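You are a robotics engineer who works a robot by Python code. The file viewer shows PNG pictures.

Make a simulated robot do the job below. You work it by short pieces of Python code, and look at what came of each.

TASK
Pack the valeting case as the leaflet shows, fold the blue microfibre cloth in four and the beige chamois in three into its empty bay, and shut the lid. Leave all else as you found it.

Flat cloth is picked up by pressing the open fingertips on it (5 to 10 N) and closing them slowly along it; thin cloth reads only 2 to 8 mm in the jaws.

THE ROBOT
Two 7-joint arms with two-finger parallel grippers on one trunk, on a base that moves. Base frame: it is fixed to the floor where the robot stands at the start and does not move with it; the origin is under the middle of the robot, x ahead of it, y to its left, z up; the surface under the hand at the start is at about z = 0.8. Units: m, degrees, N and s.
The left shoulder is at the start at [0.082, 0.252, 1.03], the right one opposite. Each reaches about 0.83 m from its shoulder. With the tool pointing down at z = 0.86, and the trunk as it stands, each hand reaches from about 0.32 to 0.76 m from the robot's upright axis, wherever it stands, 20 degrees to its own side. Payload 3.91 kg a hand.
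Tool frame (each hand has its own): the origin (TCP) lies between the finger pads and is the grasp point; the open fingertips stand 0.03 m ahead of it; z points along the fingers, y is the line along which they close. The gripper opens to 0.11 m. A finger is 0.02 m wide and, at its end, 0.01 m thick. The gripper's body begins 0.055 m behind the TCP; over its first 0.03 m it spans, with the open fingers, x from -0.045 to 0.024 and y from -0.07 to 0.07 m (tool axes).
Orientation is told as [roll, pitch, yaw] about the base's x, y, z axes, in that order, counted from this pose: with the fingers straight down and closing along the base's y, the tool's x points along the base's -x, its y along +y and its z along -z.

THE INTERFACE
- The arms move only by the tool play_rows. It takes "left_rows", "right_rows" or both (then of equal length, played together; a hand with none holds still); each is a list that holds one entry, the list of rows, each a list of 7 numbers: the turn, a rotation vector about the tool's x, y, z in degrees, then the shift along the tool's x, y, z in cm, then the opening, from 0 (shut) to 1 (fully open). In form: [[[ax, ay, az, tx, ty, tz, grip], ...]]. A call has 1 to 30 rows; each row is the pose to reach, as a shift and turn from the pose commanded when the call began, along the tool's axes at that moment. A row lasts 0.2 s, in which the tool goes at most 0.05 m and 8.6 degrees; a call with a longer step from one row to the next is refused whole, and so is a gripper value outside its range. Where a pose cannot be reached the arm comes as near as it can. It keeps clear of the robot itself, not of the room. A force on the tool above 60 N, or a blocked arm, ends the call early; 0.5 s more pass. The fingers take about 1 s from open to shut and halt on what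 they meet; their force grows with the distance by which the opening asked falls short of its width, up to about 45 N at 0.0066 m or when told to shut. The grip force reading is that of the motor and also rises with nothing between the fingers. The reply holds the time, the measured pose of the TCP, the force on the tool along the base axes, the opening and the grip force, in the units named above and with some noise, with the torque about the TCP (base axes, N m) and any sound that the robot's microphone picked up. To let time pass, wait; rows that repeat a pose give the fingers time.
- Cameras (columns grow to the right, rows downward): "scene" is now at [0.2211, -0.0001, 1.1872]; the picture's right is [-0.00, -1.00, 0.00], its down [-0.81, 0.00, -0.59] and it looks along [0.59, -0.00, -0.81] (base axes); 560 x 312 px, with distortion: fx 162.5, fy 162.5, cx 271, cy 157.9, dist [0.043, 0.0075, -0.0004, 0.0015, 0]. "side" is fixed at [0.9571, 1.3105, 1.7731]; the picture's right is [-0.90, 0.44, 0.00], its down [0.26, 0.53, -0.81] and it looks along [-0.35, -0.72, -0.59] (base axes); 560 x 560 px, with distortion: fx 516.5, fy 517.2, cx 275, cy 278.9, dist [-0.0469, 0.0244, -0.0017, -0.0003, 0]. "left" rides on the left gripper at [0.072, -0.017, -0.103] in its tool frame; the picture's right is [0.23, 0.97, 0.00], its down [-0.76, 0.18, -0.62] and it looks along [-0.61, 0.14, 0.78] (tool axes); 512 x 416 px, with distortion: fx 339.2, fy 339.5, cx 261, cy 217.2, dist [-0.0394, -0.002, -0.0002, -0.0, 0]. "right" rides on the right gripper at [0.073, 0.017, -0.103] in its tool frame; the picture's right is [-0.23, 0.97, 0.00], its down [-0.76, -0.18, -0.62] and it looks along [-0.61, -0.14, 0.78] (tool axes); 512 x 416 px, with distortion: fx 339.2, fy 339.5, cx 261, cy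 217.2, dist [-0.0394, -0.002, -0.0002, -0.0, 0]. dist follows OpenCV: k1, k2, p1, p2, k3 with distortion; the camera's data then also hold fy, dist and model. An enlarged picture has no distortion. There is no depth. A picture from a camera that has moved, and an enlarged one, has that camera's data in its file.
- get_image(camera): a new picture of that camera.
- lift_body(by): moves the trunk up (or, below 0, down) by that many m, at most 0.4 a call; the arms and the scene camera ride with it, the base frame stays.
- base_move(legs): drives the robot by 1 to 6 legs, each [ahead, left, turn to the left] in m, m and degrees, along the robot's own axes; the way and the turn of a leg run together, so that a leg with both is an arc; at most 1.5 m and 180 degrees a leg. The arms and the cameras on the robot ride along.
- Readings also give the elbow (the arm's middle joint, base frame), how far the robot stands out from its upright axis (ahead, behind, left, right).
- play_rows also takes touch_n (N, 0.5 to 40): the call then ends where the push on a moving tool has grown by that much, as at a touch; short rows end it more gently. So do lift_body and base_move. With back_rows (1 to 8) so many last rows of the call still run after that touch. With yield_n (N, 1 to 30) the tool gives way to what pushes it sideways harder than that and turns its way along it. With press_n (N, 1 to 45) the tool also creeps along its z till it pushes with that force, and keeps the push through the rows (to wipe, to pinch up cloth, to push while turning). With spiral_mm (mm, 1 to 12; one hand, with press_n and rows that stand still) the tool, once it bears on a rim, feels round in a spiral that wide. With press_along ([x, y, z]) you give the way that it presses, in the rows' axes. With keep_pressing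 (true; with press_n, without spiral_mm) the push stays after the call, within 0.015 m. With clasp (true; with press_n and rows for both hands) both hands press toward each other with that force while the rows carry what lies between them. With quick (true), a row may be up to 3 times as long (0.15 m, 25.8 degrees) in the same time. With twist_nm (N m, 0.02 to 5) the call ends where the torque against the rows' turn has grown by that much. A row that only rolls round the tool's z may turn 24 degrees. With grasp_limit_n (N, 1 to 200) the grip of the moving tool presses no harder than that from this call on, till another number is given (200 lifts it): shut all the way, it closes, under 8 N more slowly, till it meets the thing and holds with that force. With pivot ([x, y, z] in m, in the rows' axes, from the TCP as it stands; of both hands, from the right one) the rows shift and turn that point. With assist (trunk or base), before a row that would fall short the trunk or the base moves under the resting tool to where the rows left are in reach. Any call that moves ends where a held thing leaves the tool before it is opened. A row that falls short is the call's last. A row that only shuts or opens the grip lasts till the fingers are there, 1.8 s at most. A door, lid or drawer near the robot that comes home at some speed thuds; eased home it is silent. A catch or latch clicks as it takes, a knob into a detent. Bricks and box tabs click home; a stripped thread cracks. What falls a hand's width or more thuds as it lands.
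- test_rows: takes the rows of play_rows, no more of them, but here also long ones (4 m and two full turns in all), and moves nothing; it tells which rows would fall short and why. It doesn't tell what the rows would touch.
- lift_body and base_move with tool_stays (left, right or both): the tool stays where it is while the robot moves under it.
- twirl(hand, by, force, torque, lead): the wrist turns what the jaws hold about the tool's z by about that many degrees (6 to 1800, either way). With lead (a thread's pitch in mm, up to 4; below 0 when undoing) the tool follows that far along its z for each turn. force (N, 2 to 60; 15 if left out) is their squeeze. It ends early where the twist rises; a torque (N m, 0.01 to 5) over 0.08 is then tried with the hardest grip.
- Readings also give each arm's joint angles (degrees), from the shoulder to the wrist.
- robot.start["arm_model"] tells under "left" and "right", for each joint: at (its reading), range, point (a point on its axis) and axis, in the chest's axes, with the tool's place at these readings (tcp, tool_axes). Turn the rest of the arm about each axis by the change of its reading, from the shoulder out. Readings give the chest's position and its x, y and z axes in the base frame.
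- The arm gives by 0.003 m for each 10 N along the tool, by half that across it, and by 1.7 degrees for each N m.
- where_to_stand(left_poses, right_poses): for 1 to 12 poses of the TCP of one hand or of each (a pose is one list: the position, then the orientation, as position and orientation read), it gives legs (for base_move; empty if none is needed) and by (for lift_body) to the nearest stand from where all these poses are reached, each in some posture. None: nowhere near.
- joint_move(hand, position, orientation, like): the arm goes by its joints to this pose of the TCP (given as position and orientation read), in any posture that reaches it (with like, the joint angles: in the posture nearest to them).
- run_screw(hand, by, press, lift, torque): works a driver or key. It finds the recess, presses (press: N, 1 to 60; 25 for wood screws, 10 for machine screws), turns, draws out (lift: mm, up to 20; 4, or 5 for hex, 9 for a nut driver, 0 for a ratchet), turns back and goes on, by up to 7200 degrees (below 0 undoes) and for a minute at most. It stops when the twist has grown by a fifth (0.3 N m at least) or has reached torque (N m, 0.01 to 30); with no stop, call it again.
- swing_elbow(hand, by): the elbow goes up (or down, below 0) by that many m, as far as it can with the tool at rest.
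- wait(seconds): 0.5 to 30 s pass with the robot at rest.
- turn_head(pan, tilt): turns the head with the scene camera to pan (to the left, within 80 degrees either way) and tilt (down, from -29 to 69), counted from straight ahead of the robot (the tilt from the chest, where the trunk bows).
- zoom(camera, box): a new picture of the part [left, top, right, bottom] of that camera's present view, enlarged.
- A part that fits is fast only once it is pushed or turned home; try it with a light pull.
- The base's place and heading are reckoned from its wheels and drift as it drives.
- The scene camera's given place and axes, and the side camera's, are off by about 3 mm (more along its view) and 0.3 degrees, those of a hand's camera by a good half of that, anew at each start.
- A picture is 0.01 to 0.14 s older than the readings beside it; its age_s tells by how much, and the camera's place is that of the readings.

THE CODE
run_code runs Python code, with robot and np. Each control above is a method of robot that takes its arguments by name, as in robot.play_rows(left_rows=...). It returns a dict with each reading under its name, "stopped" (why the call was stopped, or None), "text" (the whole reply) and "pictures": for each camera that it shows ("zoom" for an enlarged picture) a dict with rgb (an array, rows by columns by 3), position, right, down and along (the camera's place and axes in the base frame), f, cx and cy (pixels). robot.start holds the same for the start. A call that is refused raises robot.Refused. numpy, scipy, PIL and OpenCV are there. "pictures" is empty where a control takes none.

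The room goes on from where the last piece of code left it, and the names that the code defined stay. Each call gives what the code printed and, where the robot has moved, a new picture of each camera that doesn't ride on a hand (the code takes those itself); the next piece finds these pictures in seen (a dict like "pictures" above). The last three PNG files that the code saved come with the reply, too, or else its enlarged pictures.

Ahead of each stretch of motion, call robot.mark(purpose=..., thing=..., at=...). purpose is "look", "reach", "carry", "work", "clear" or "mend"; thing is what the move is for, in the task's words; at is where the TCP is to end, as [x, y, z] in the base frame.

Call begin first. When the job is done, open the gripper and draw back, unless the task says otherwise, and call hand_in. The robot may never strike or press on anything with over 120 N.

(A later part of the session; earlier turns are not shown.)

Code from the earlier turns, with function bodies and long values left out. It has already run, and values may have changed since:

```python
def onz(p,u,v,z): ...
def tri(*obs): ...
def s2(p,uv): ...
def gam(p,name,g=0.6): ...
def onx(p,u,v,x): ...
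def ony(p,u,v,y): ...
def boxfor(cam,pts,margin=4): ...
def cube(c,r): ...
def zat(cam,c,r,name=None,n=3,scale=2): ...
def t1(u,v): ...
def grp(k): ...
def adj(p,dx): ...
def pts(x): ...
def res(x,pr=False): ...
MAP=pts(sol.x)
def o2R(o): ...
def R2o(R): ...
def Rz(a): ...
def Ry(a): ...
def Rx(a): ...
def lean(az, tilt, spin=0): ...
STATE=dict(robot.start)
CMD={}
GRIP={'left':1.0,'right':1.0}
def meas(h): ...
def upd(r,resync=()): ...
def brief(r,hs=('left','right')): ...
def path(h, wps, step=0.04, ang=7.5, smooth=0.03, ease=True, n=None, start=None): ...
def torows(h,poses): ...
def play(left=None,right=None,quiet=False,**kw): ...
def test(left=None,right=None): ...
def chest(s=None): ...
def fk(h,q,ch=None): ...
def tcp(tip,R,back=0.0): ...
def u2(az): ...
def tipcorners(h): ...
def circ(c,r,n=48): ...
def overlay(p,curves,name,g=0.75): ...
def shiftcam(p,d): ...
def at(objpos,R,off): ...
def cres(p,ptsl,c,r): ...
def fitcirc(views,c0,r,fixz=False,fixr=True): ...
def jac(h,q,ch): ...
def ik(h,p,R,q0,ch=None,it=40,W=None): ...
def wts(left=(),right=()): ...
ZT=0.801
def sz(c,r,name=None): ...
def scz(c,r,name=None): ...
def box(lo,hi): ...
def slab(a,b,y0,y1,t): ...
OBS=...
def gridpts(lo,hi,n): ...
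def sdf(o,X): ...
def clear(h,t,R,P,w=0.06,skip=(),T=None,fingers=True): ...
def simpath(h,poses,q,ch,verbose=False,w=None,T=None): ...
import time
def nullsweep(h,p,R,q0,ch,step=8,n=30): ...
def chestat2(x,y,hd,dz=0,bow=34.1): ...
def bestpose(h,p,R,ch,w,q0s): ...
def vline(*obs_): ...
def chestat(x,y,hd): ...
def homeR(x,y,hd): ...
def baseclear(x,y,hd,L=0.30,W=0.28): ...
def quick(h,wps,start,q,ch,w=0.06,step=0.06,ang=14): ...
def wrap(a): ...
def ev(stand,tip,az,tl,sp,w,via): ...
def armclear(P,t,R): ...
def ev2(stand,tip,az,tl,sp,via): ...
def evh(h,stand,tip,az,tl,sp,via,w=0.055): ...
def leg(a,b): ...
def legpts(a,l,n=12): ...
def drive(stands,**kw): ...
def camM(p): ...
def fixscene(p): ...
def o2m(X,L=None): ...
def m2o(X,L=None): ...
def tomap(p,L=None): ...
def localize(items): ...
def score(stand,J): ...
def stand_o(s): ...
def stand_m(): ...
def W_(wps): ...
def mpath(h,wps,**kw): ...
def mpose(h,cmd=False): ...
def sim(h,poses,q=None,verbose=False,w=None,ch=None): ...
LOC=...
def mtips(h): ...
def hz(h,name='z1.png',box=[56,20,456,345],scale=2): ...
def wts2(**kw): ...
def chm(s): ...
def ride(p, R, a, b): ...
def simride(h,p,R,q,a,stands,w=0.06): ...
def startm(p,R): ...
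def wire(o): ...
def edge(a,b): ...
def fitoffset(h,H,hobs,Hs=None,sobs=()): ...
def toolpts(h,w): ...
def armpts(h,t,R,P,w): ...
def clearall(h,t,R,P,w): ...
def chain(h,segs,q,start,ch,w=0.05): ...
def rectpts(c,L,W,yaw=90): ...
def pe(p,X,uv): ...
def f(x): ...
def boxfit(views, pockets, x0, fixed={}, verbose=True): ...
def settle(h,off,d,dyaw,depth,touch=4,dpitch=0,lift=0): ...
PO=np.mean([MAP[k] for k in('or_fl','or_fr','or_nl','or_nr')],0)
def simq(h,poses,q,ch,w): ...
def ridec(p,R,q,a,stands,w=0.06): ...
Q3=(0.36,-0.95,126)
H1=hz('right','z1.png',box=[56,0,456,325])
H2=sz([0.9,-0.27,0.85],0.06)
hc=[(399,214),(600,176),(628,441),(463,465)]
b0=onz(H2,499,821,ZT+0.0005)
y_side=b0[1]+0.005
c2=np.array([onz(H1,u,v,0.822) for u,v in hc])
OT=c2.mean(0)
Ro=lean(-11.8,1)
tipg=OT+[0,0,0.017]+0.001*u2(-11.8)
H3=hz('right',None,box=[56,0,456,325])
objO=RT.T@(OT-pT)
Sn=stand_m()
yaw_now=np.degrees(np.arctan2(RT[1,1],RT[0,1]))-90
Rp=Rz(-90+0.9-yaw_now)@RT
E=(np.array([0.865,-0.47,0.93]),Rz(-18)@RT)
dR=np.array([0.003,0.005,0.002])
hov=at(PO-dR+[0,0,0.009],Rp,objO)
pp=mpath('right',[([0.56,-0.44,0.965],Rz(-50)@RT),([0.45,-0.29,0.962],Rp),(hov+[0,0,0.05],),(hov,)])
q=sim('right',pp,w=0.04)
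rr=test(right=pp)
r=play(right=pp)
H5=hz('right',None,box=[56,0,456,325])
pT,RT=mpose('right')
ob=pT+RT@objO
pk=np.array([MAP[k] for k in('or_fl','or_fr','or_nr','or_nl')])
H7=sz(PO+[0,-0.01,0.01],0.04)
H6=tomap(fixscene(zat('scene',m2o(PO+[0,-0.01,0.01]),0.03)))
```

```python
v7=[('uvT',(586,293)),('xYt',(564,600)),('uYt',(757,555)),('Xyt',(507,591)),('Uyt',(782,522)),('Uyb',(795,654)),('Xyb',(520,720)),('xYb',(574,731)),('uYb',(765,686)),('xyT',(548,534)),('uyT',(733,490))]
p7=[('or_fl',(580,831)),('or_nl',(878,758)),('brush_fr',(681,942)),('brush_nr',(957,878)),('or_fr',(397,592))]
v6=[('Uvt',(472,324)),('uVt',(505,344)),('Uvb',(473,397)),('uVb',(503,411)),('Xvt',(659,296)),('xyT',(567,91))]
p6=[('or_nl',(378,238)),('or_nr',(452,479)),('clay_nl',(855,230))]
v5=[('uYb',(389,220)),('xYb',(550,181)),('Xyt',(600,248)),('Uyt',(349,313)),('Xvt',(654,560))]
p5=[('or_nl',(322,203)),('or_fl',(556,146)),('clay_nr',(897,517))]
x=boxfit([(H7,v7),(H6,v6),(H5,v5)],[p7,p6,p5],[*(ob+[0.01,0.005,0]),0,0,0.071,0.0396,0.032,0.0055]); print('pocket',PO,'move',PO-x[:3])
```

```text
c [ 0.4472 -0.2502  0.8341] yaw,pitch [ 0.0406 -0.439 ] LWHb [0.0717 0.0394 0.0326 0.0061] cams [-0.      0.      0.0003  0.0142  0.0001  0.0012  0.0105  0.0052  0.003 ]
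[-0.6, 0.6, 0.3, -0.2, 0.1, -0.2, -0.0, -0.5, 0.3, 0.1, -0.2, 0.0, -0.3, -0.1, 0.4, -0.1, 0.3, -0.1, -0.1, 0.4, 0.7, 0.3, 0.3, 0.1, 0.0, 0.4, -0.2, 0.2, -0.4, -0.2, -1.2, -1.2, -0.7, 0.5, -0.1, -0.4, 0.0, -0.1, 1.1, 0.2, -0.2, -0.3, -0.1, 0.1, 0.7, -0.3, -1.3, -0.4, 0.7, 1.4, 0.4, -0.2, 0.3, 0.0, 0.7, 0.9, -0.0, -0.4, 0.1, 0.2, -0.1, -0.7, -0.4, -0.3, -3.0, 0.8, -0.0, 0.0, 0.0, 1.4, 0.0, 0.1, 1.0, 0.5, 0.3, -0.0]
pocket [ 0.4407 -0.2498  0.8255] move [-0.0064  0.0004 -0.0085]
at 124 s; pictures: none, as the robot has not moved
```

```python
r=settle('right',objO,[-0.0066,0.0004,0],0,0.026)
H7=sz(PO+[0,-0.01,0.01],0.045,'z2.png')
H6=tomap(fixscene(zat('scene',m2o(PO+[0,-0.01,0.01]),0.03))); gam(H6,'z3.png',0.7)
Kbr=sz([0.79,-0.077,0.82],0.05,'z1.png')
```

```text
t 126.3 stopped: stopped in row 9 (right hand): the force on the tool changed by as much as was asked; the commanded pose now lies on the row's line, as far along as the tool got
right [ 0.4296 -0.2582  0.8568] [ -0.1  -0.9 -89.5] F [-0.1, 0.6, -0.1] T [0.01, -0.01, 0.0] w 0.0384 gf 20.0 
    elbow [0.6342, -0.4512, 1.1701] [100.2, 58.0, -106.4, 74.2, -87.0, 66.7, 51.4]
  | right joints allow a turn about the tool's z of: [120.0, -220.0] / stops so far: 1 / stopped in row 9 (right hand): the force on the tool changed by as much as was asked; the commanded pose now lies on the row's line, as far along as the tool got
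moved [-0.006   0.0013 -0.0222]
at 126 s; pictures: scene, side, z2.png, z3.png, z1.png
```

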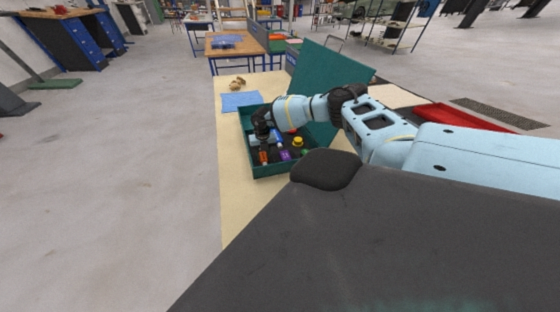

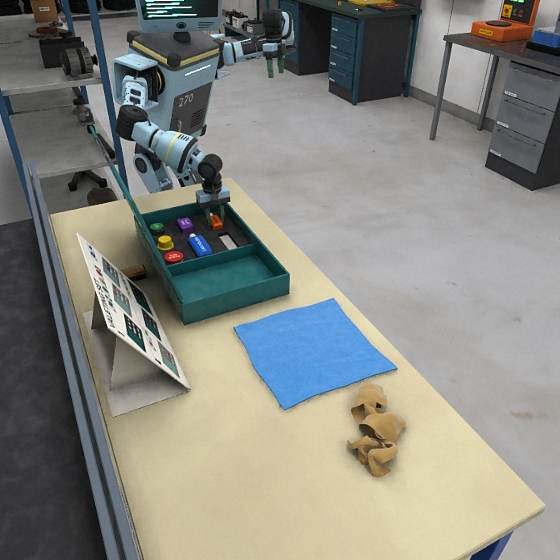

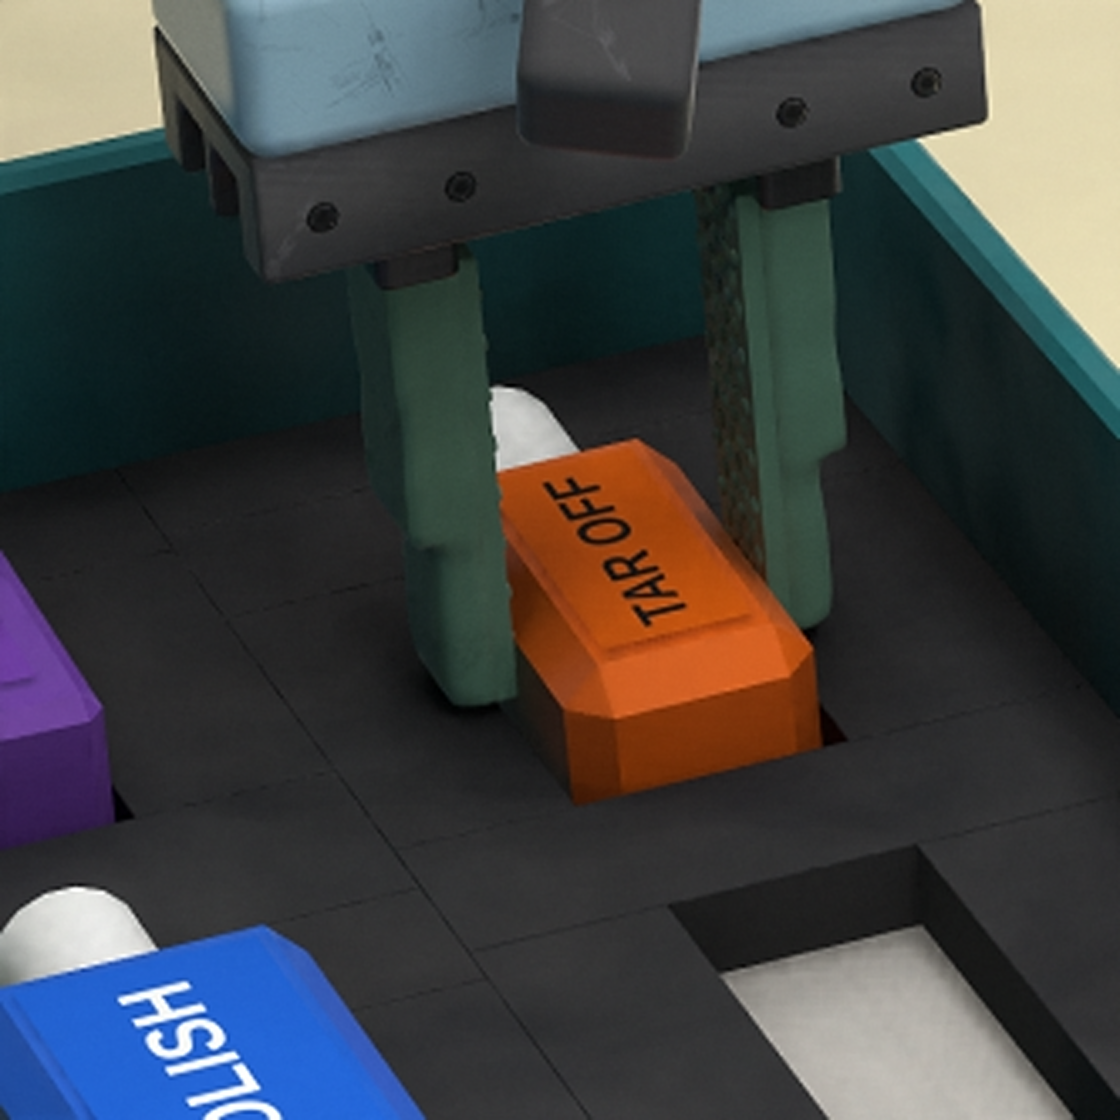

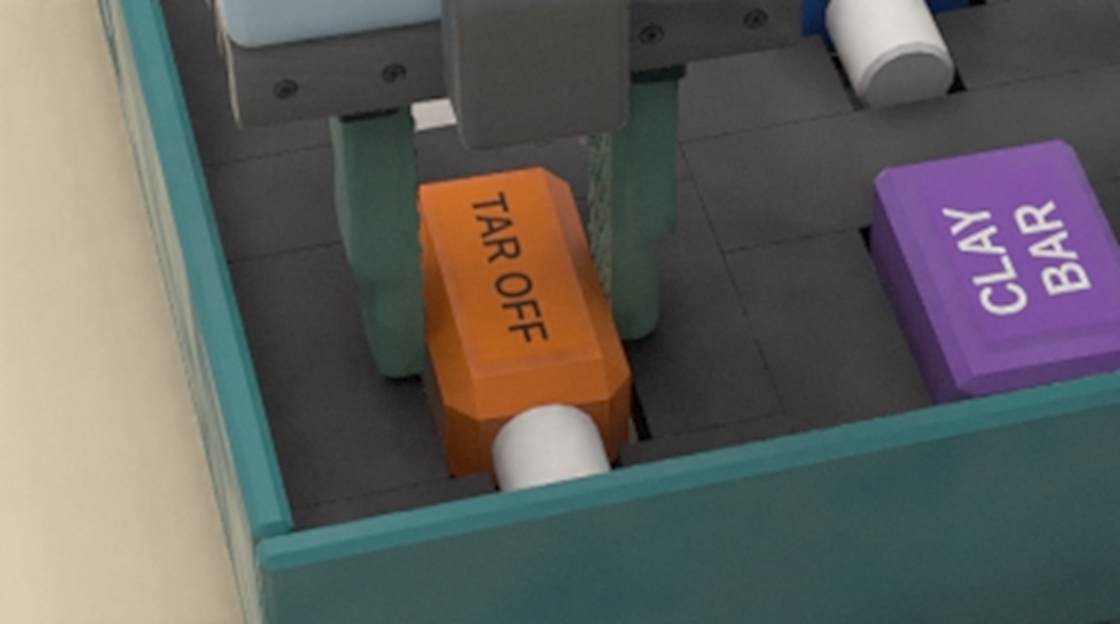

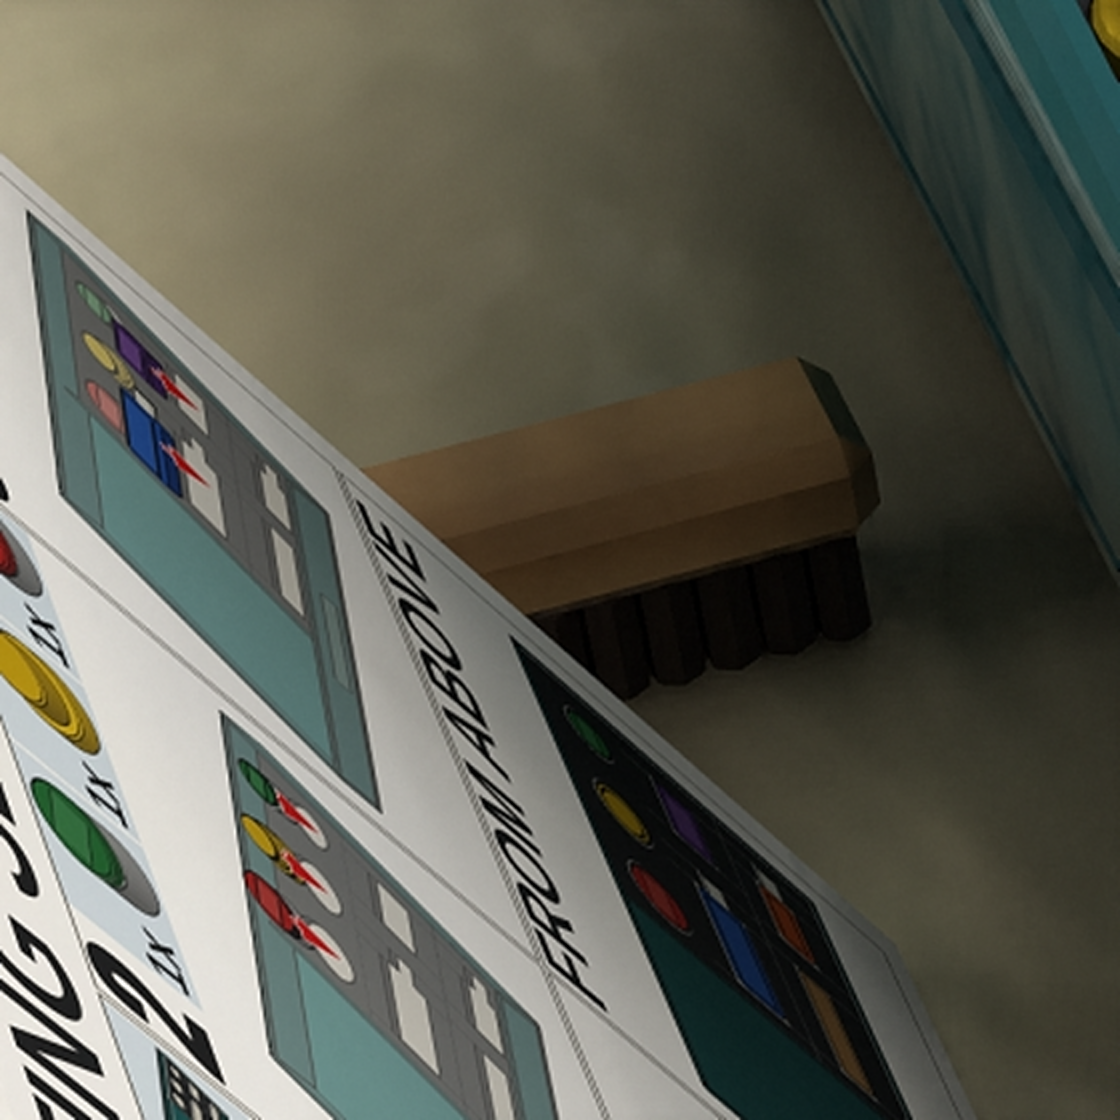

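```python
LOC=LOC+np.array([0.009,0.004,0]); Qn=stand_m(); print(Qn)
BR=np.array([0.8065,-0.077,ZT]); p0,R_=mpose('right',True); qn=STATE['right_joint angles']; t0=time.time(); resu=[]
for hd in(125,135,145):
 for sx in(0.62,0.66,0.70):
  for sy in(-0.85,-0.88):
   for tl in(-14,-20):
    S_=(sx,sy,hd); Rb=lean(0,tl); tip=BR+[0.012,0,0.024]
    E=(np.array([0.88,-0.37,0.91]),lean(-25,-6)); EQ=ride(*E,S_,Qn)
    q,a=simq('right',mpath('right',[(p0+[0,-0.01,0.08],),([0.52,-0.38,0.97],lean(-70,0)),EQ],step=0.08,ang=15),qn,chest(),0.06)
    pp=mpath('right',[([0.86,-0.22,0.905],Rb),(tcp(tip,Rb,0.04),Rb),(tcp(tip,Rb),)],start=startm(*E),step=0.06); q,b=simq('right',pp,q,chm(S_),0.06)
    if b[2]<0.002: resu.append((b[0][0],S_,tl,a,b,np.round(q),np.round(EQ[0],2)))
resu.sort(key=lambda a:-a[0])
for a in resu[:8]: print(a)
print(time.time()-t0)
```

```text
(np.float64(0.3712239592116542), np.float64(-0.941482419314619), np.float64(126.19193312465495))
(0.024, (0.62, -0.85, 135), -20, ((0.076, 'upper', 'lid'), 12, 0.0, 24), ((0.024, 'fore', 'panel'), 16, 0.0, 18), array([ 106.,   76., -131.,   51.,  -36.,   56.,  -92.]), array([ 0.7 , -0.51,  0.91]))
(0.024, (0.62, -0.88, 135), -20, ((0.064, 'housing', 'lid'), 16, 0.0, 24), ((0.024, 'wrist', 'panel'), 18, 0.0, 23), array([  96.,   67., -128.,   31.,  -25.,   64., -100.]), array([ 0.71, -0.48,  0.91]))
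(0.024, (0.62, -0.85, 145), -20, ((0.076, 'upper', 'lid'), 3, 0.0, 22), ((0.024, 'fore', 'panel'), 5, 0.0, 16), array([ 116.,   93., -136.,   56.,  -42.,   56.,  -92.]), array([ 0.77, -0.57,  0.91]))
(0.023, (0.66, -0.88, 145), -20, ((0.076, 'upper', 'lid'), 8, 0.0, 20), ((0.023, 'fore', 'panel'), 3, 0.0, 26), array([ 112.,   82., -143.,   47.,  -27.,   56.,  -96.]), array([ 0.74, -0.53,  0.91]))
(0.022, (0.66, -0.88, 135), -20, ((0.076, 'upper', 'lid'), 14, 0.0, 22), ((0.022, 'fore', 'panel'), 19, 0.0, 22), array([  98.,   66., -123.,   37.,  -33.,   61.,  -92.]), array([ 0.67, -0.47,  0.91]))
(0.022, (0.7, -0.88, 145), -20, ((0.076, 'upper', 'lid'), 10, 0.0, 20), ((0.022, 'fore', 'panel'), 9, 0.0, 22), array([ 111.,   81., -138.,   51.,  -33.,   54.,  -89.]), array([ 0.71, -0.52,  0.91]))
(0.018, (0.62, -0.85, 125), -20, ((0.076, 'upper', 'lid'), 15, 0.0, 19), ((0.018, 'fore', 'panel'), 19, 0.0, 21), array([  96.,   59., -114.,   37.,  -43.,   63.,  -90.]), array([ 0.62, -0.46,  0.91]))
(0.017, (0.66, -0.85, 145), -20, ((0.076, 'upper', 'lid'), 4, 0.0, 20), ((0.017, 'fore', 'panel'), 5, 0.0, 15), array([ 123.,   92., -142.,   61.,  -47.,   54.,  -85.]), array([ 0.73, -0.56,  0.91]))
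0.7269747257232666
at 126 s; pictures: none, as the robot has not moved
```

```python
S_=(0.63,-0.872,135); Rb=lean(0,-19); tip=BR+[0.012,0,0.024]
E=(np.array([0.875,-0.39,0.91]),lean(-25,-6)); EQ=ride(*E,S_,Qn); via=[(0.54,-0.935,132),S_]
GRIP['right']=0.44
pp=mpath('right',[(p0+[0,-0.005,0.075],),([0.49,-0.36,0.965],lean(-75,0),0.5),(EQ[0]+[-0.06,0.02,0.02],lean(-45,-4)),(EQ[0],EQ[1],0.56)])
q=sim('right',pp); rr=test(right=pp); print(ridec(*EQ,q,Qn,via))
pp3=mpath('right',[([0.862,-0.24,0.905],lean(-5,-17)),(tcp(tip,Rb,0.04),Rb),(tcp(tip,Rb),)],start=startm(*E),step=0.035); q=sim('right',pp3,q,ch=chm(S_),verbose=True)
```

```text
sim 13 rows: clear ((0.017, 'finger', 'wall_near'), 0) joint margin (9, 4, 10) err 0.0001 max dq 14 end q [ 105.  128. -112.  133. -104.   65.  -13.]
13 rows: every row is in reach
(0.026, 'cam', 'lid')
0 [ 0.873 -0.371  0.909] (0.038, 'darkbox', 'panel') 0.0 [ 106.  126. -111.  130. -102.   65.  -17.] [ 1.1  -0.58  1.2 ]
1 [ 0.871 -0.339  0.908] (0.037, 'darkbox', 'panel') 0.0 [ 108.  122. -111.  123.  -97.   63.  -26.] [ 1.1  -0.56  1.2 ]
2 [ 0.868 -0.307  0.907] (0.036, 'darkbox', 'panel') 0.0 [ 110.  119. -111.  116.  -92.   62.  -35.] [ 1.09 -0.54  1.19]
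3 [ 0.865 -0.275  0.906] (0.033, 'wrist', 'panel') 0.0 [ 112.  115. -112.  109.  -87.   61.  -44.] [ 1.08 -0.52  1.19]
4 [ 0.862 -0.243  0.905] (0.03, 'wrist', 'panel') 0.0 [ 114.  110. -114.  101.  -82.   61.  -52.] [ 1.07 -0.5   1.19]
5 [ 0.858 -0.211  0.903] (0.03, 'wrist', 'panel') 0.0 [ 115.  105. -116.   93.  -77.   61.  -59.] [ 1.05 -0.47  1.19]
6 [ 0.854 -0.179  0.9  ] (0.031, 'fore', 'panel') 0.0 [ 116.   99. -118.   84.  -72.   61.  -64.] [ 1.03 -0.45  1.19]
7 [ 0.85  -0.147  0.897] (0.033, 'fore', 'panel') 0.0001 [ 116.   93. -121.   74.  -65.   60.  -70.] [ 1.01 -0.42  1.19]
8 [ 0.846 -0.115  0.894] (0.033, 'cam', 'lid') 0.0001 [ 115.   85. -124.   63.  -56.   60.  -78.] [ 0.97 -0.39  1.19]
9 [ 0.841 -0.089  0.887] (0.031, 'cam', 'lid') 0.0002 [ 109.   78. -125.   51.  -45.   62.  -87.] [ 0.94 -0.37  1.19]
10 [ 0.833 -0.077  0.867] (0.028, 'cam', 'lid') 0.0001 [ 102.   72. -125.   42.  -37.   62.  -92.] [ 0.91 -0.36  1.17]
11 [ 0.828 -0.077  0.853] (0.027, 'cam', 'lid') 0.0 [  99.   70. -124.   40.  -35.   61.  -94.] [ 0.9  -0.36  1.17]
sim 12 rows: clear ((0.027, 'cam', 'lid'), 11) joint margin (14, 4, 0) err 0.0002 max dq 12 end q [  99.   70. -124.   40.  -35.   61.  -94.]
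at 126 s; pictures: scene, side
```

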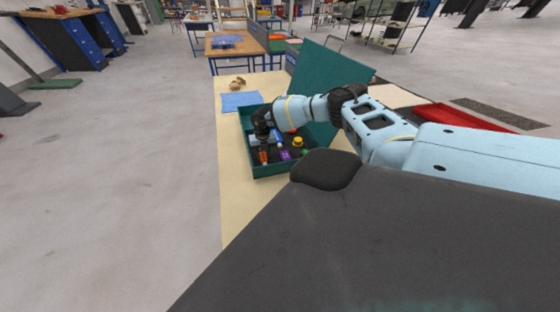

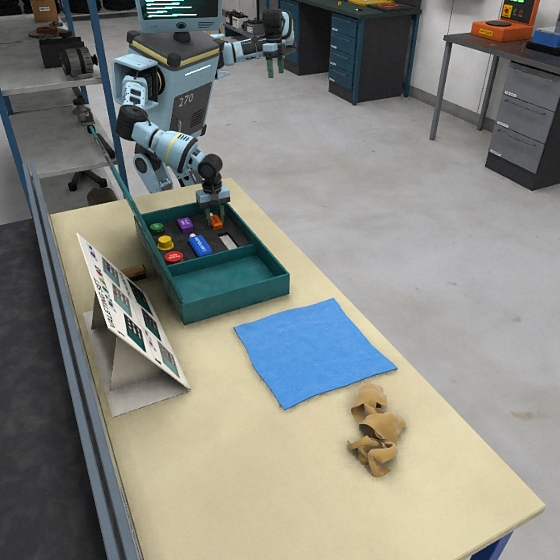

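```python
via=[(0.585,-0.945,133),S_]
robot.mark(purpose='clear',thing='orange tar remover bottle',at=list(pp[-1][0]))
r=play(right=[(CMD['right'][0],CMD['right'][1],0.44)]+pp)
c=ridec(*mpose('right'),STATE['right_joint angles'],Qn,via); print(c); assert c[0]>0.025 and not r['stopped']
robot.mark(purpose='reach',thing='brush',at=list(m2o(tcp(tip,Rb))))
r=drive([stand_o(s) for s in via]); print(stand_m(),mpose('right')[0])
H2=sz([0.86,-0.36,0.9],0.11); overlay(H2,[mtips('right')[:2],mtips('right')[2:]],'z2.png')
H7=sz([0.5,-0.2,0.83],0.12,'z1.png')
```

```text
t 130.0 stopped: None
right [ 0.676  -0.5107  0.9108] [ -0.2   5.8 -33.9] F [0.2, -0.2, 0.0] T [0.02, 0.01, -0.01] w 0.0604 gf 0.0 
    elbow [0.867, -0.7501, 1.209] [104.4, 127.8, -111.0, 132.8, -103.5, 65.0, -13.7]
  | right joints allow a turn about the tool's z of: [190.0, -160.0] / stops so far: 1
(0.038, 'darkbox', 'panel')
[[-0.139, -0.163, 6.808], [0.021, -0.083, 2.0]] -> [0.6134, -0.8764, 135.1] None t 133.7
(np.float64(0.6273568344267922), np.float64(-0.8687764344576173), np.float64(135.39193312465494)) [ 0.8726 -0.3859  0.9115]
at 134 s; pictures: scene, side, z2.png, z1.png
```

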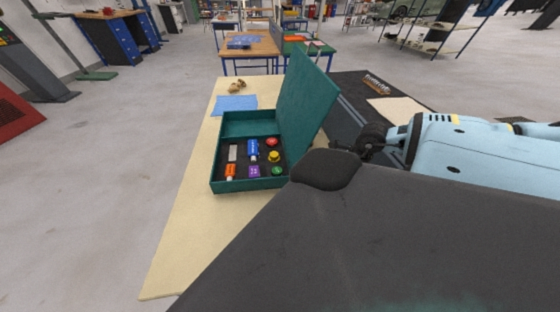

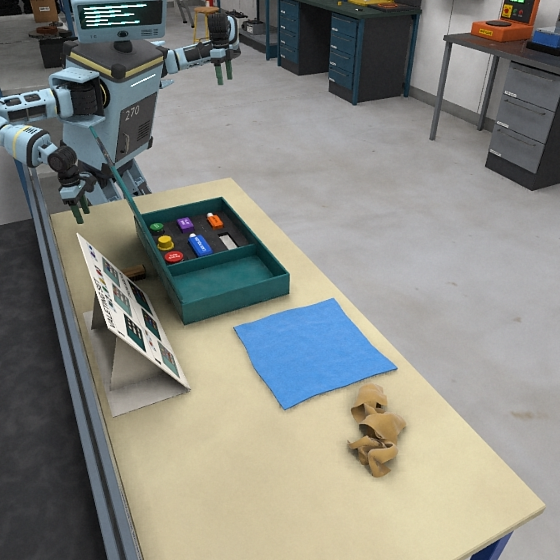

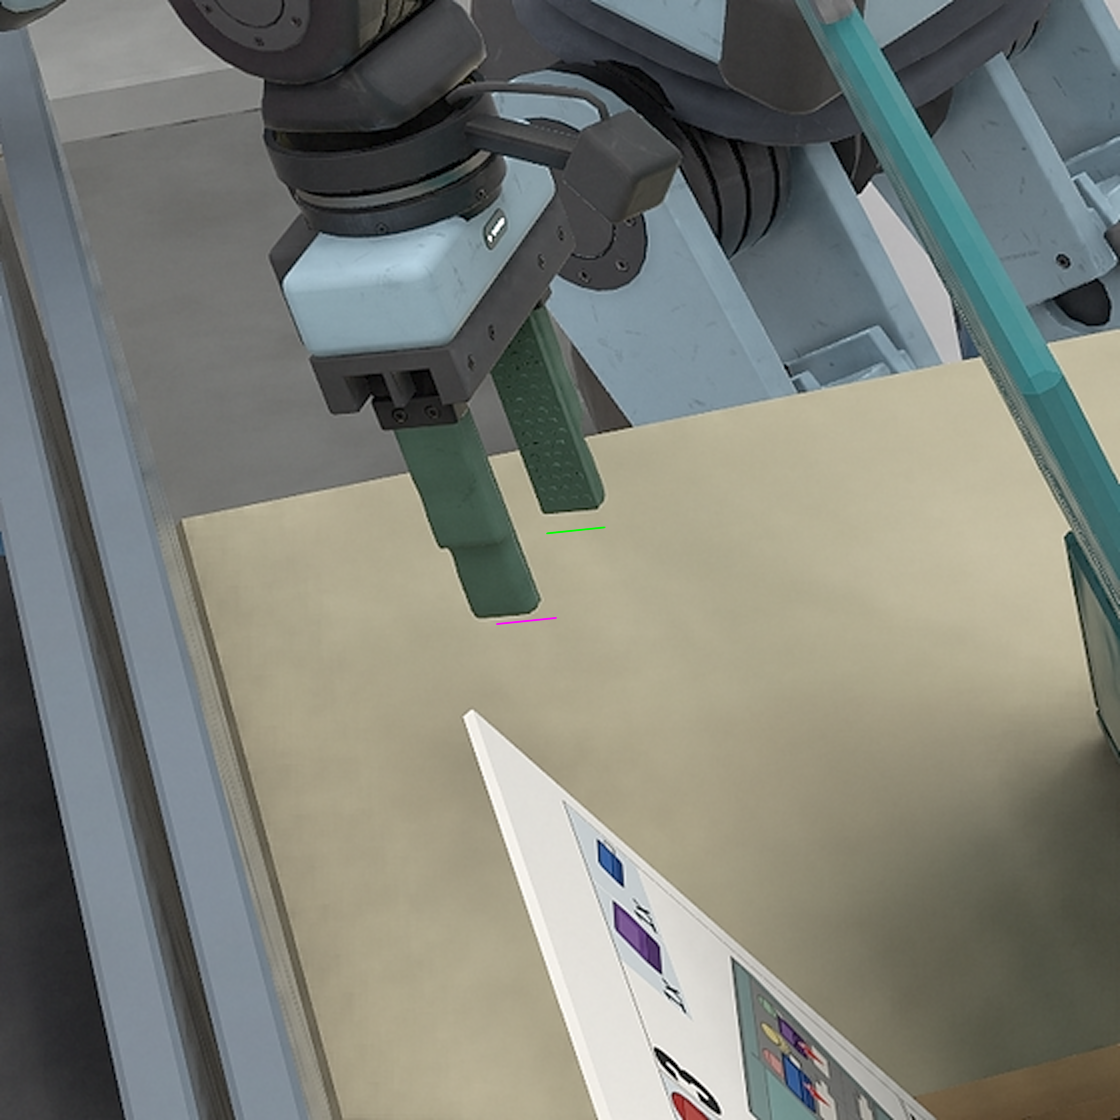

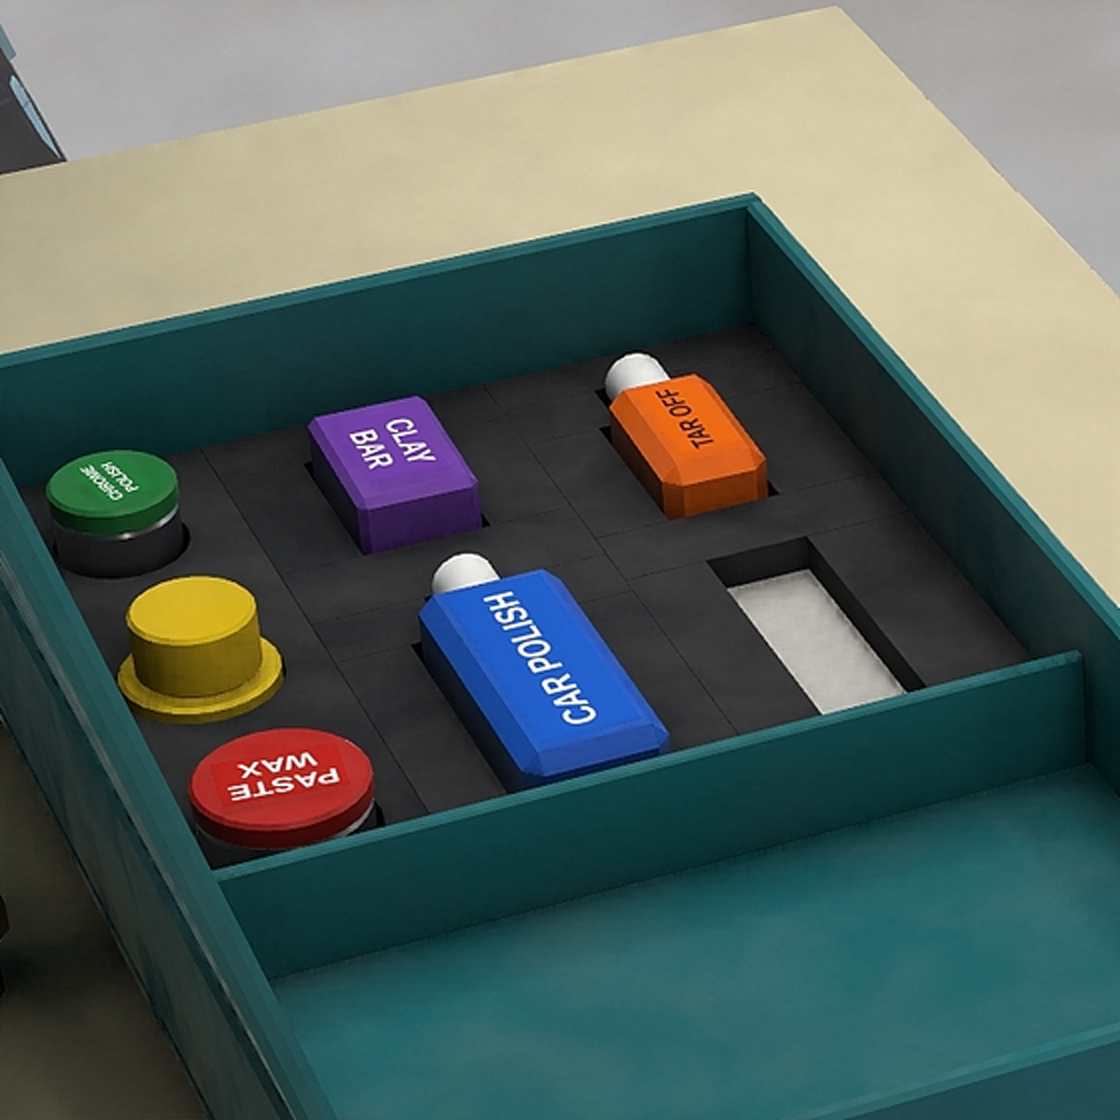

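```python
dR=np.array([0.001,-0.003,0.004])
pp=mpath('right',[(np.array([0.862,-0.24,0.908])-dR,lean(-5,-17)),(tcp(tip,Rb,0.05)-dR+[0,-0.015,0],Rb),(tcp(tip,Rb,0.042)-dR,Rb)],step=0.035)
q=sim('right',pp); rr=test(right=pp); assert 'every row' in rr['text']
r=play(right=pp)
H1=hz('right','z1.png',box=[0,0,512,416])
H2=sz([0.84,-0.12,0.93],0.13); overlay(H2,[mtips('right')[:2]+dR,mtips('right')[2:]+dR],'z2.png')
```

```text
sim 11 rows: clear ((0.03, 'wrist', 'panel'), 5) joint margin (15, 4, 0) err 0.0003 max dq 14 end q [ 106.   74. -124.   43.  -40.   64.  -92.]
11 rows: every row is in reach
t 136.3 stopped: None
right [ 0.831  -0.0827  0.8889] [ 0.1 19.1 -0.3] F [0.3, 0.5, 0.4] T [-0.06, 0.02, 0.03] w 0.0604 gf 0.1 
    elbow [0.904, -0.3698, 1.1829] [104.1, 74.5, -122.0, 42.6, -41.4, 64.3, -91.2]
  | right joints allow a turn about the tool's z of: [260.0, -80.0] / stops so far: 1
at 136 s; pictures: scene, side, z1.png, z2.png
```

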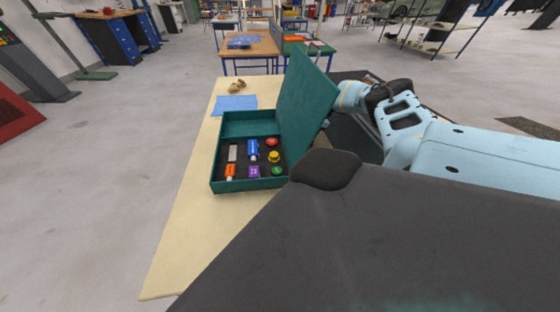

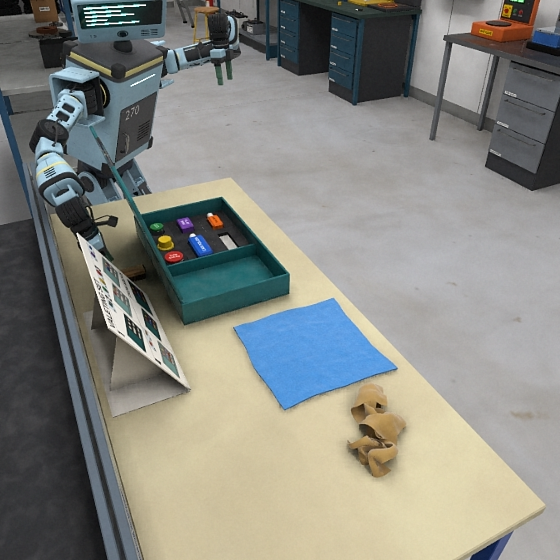

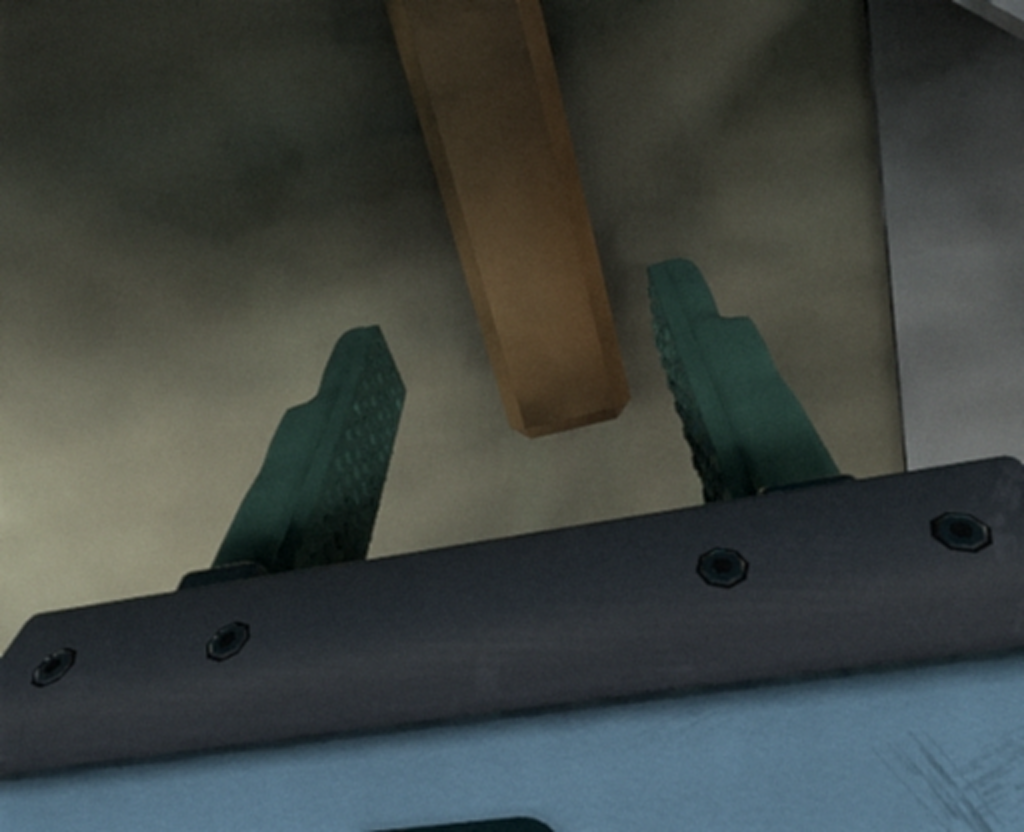

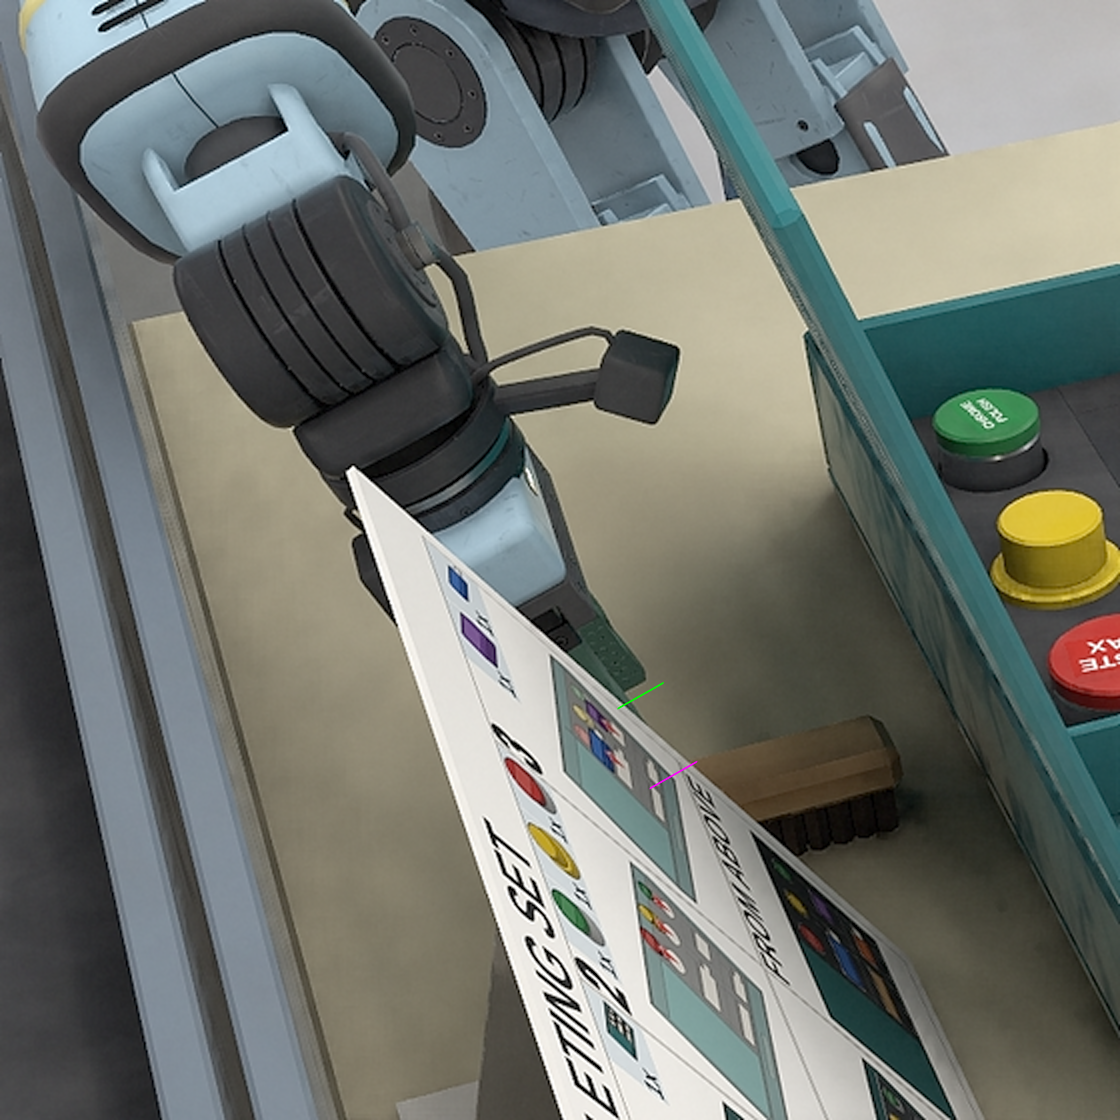

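```python
H1=hz('right','h1.png',[0,0,512,416])
print(mpose('right'))
```

```text
(array([ 0.8409, -0.074 ,  0.8889]), array([[-0.9449,  0.0007, -0.3272],
       [ 0.0001,  1.    ,  0.0018],
       [ 0.3272,  0.0016, -0.9449]]))
at 136 s; pictures: h1.png
```

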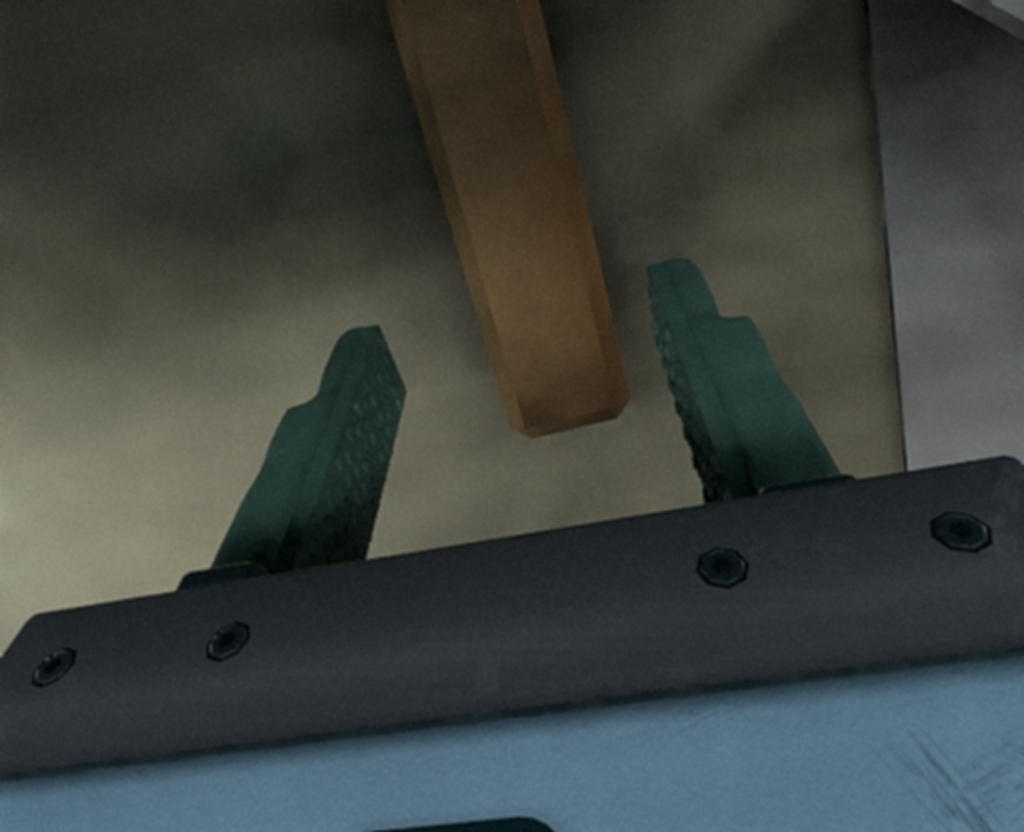

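```python
import time; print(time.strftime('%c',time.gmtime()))
for z in(0.822,0.83,0.84):
    L=[onz(H1,uv,z) for uv in[(387,0),(513,428)]]; R_=[onz(H1,uv,z) for uv in[(541,0),(629,399)]]; E_=[onz(H1,uv,z) for uv in[(532,437),(617,418)]]
    print(z,np.round(L,4).tolist(),np.round(R_,4).tolist(),np.round(E_,4).tolist())
print(H1['position'])
S=sz([0.83,-0.077,0.85],0.1,'s1.png')
print(np.round(mtips('right'),4))
```

```text
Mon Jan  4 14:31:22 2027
Traceback (most recent call last):
  File "code97", line 3, in <module>
    L=[onz(H1,uv,z) for uv in[(387,0),(513,428)]]; R_=[onz(H1,uv,z) for uv in[(541,0),(629,399)]]; E_=[onz(H1,uv,z) for uv in[(532,437),(617,418)]]
       ~~~^^^^^^^^^
TypeError: onz() missing 1 required positional argument: 'z'
at 136 s; pictures: none, as the robot has not moved
```

```python
print(OBS)
for z in(0.822,0.83,0.84):
    L=[onz(H1,*uv,z) for uv in[(387,0),(513,428)]]; R_=[onz(H1,*uv,z) for uv in[(541,0),(629,399)]]; E_=[onz(H1,*uv,z) for uv in[(532,437),(617,418)]]
    print(z,np.round(L,4).tolist(),np.round(R_,4).tolist(),np.round(E_,4).tolist())
print(H1['position'])
S=sz([0.83,-0.077,0.85],0.1,'s1.png')
print(np.round(mtips('right'),4))
```

```text
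{'lid': (array([ 0.7478, -0.069 ,  1.0505]), array([[ 0.9678,  0.    ,  0.2516],
       [ 0.    ,  1.    ,  0.    ],
       [-0.2516,  0.    ,  0.9678]]), array([0.0045, 0.277 , 0.1679])), 'handle': (array([ 0.797 , -0.0675,  1.2405]), array([[ 0.9691,  0.    ,  0.2467],
       [ 0.    ,  1.    ,  0.    ],
       [-0.2467,  0.    ,  0.9691]]), array([0.006 , 0.0675, 0.0284])), 'wall_far': (array([ 0.7025, -0.069 ,  0.8385]), array([[1., 0., 0.],
       [0., 1., 0.],
       [0., 0., 1.]]), array([0.0045, 0.276 , 0.0385])), 'wall_near': (array([ 0.3785, -0.069 ,  0.8385]), array([[1., 0., 0.],
       [0., 1., 0.],
       [0., 0., 1.]]), array([0.0045, 0.276 , 0.0385])), 'wall_r': (array([ 0.5405, -0.3405,  0.8385]), array([[1., 0., 0.],
       [0., 1., 0.],
       [0., 0., 1.]]), array([0.1665, 0.0045, 0.0385])), 'wall_l': (array([0.5405, 0.2025, 0.8385]), array([[1., 0., 0.],
       [0., 1., 0.],
       [0., 0., 1.]]), array([0.1665, 0.0045, 0.0385])), 'divider': (array([ 0.5405, -0.0225,  0.831 ]), array([[1., 0., 0.],
       [0., 1., 0.],
       [0., 0., 1.]]), array([0.1665, 0.0035, 0.031 ])), 'foam': (array([ 0.5405, -0.1825,  0.8128]), array([[1., 0., 0.],
       [0., 1., 0.],
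       [0., 0., 1.]]), array([0.1665, 0.1625, 0.0127])), 'panel': (array([0.9965, 0.2025, 0.859 ]), array([[1., 0., 0.],
       [0., 1., 0.],
       [0., 0., 1.]]), array([0.0235, 0.8575, 0.159 ])), 'table': (array([0.597 , 0.202 , 0.7805]), array([[1., 0., 0.],
       [0., 1., 0.],
       [0., 0., 1.]]), array([0.378 , 0.854 , 0.0205])), 'leaflet': (array([0.8425, 0.236 , 0.932 ]), array([[ 0.868 ,  0.    ,  0.4965],
       [ 0.    ,  1.    ,  0.    ],
       [-0.4965,  0.    ,  0.868 ]]), array([0.004 , 0.211 , 0.1521]))}
0.822 [[0.7478, -0.0928, 0.822], [0.8654, -0.0868, 0.822]] [[0.7569, -0.055, 0.822], [0.8631, -0.0505, 0.822]] [[0.8694, -0.0817, 0.822], [0.8683, -0.055, 0.822]]
0.83 [[0.7502, -0.0912, 0.83], [0.8628, -0.0855, 0.83]] [[0.7589, -0.055, 0.83], [0.8606, -0.0508, 0.83]] [[0.8666, -0.0806, 0.83], [0.8656, -0.0551, 0.83]]
0.84 [[0.7532, -0.0892, 0.84], [0.8595, -0.0838, 0.84]] [[0.7615, -0.055, 0.84], [0.8575, -0.051, 0.84]] [[0.8632, -0.0792, 0.84], [0.8622, -0.0551, 0.84]]
[ 0.8047 -0.0558  1.01  ]
[[ 0.8405 -0.1041  0.8572]
 [ 0.8216 -0.1041  0.8638]
 [ 0.8406 -0.0437  0.8573]
 [ 0.8217 -0.0437  0.8639]]
at 136 s; pictures: s1.png
```

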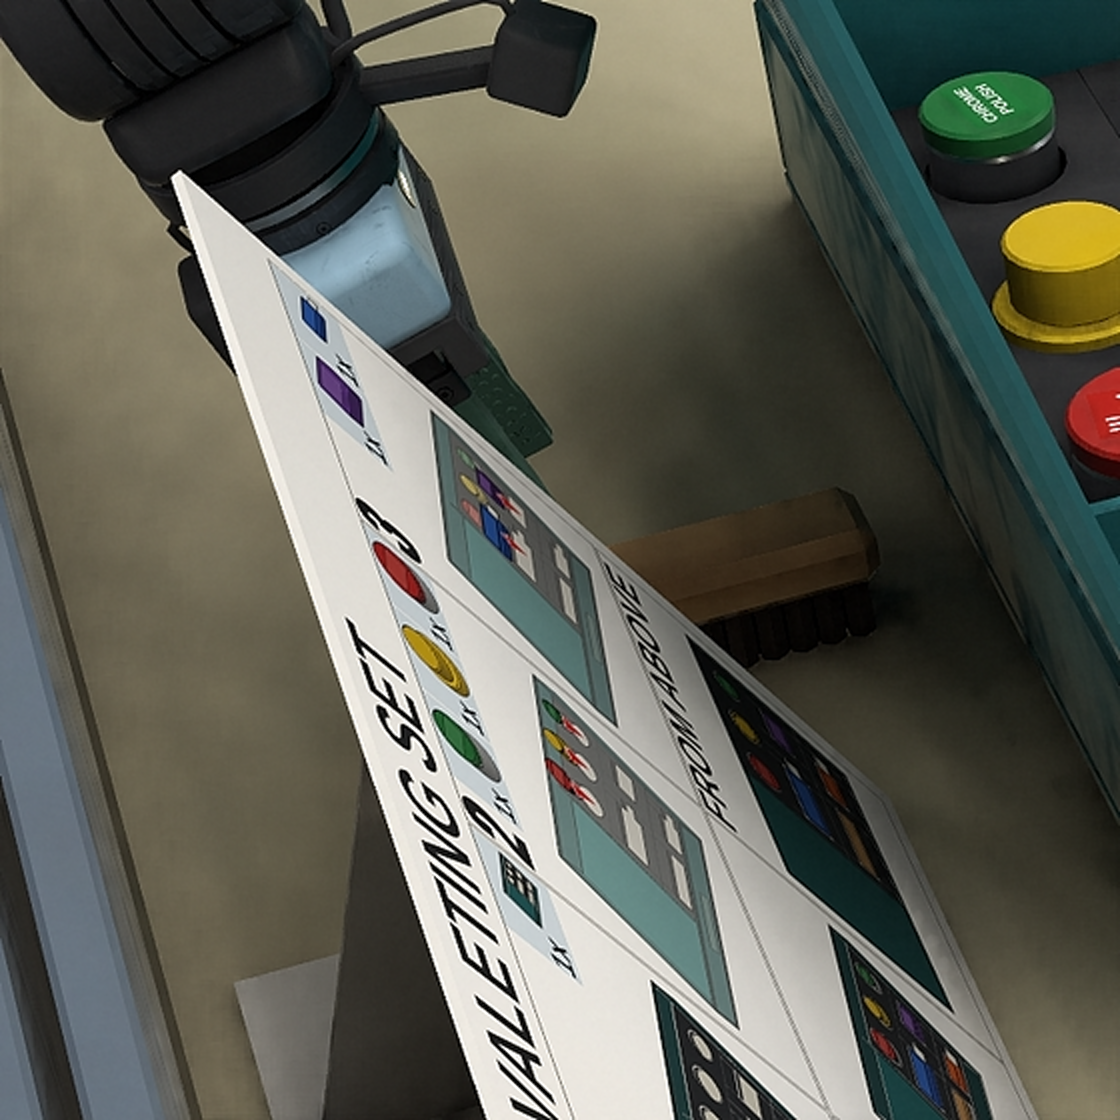

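```python
Rg=lean(2.6,-19); tipB=np.array([0.813,-0.0704,0.818])
pp=mpath('right',[(tcp(tipB,Rg,0.012),Rg,0.56),(tcp(tipB,Rg,0),Rg,0.56)],step=0.02,smooth=0.01)
q=sim('right',pp,verbose=True)
p,R,g=pp[-1]; print(clearall('right',p+[0.007,-0.003,0.005],R,fk('right',q)[2],0.06))
test(right=pp)
```

```text
0 [ 0.837 -0.073  0.881] (0.029, 'cam', 'lid') 0.0 [ 102.   73. -122.   41.  -40.   64.  -93.] [ 0.91 -0.36  1.18]
1 [ 0.831 -0.071  0.867] (0.025, 'cam', 'lid') 0.0 [  98.   70. -121.   37.  -36.   64.  -96.] [ 0.89 -0.35  1.17]
2 [ 0.825 -0.07   0.853] (0.023, 'cam', 'lid') 0.0 [  94.   67. -120.   33.  -33.   64.  -98.] [ 0.88 -0.35  1.16]
3 [ 0.823 -0.07   0.846] (0.022, 'cam', 'lid') 0.0002 [  93.   66. -120.   32.  -32.   64.  -99.] [ 0.88 -0.35  1.15]
sim 4 rows: clear ((0.022, 'cam', 'lid'), 3) joint margin (25, 3, 0) err 0.0002 max dq 4 end q [  93.   66. -120.   32.  -32.   64.  -99.]
{'lid': (0.028, 'cam'), 'panel': (0.031, 'fore'), 'leaflet': (0.039, 'housing')}
4 rows: every row is in reach
at 136 s; pictures: scene, side
```

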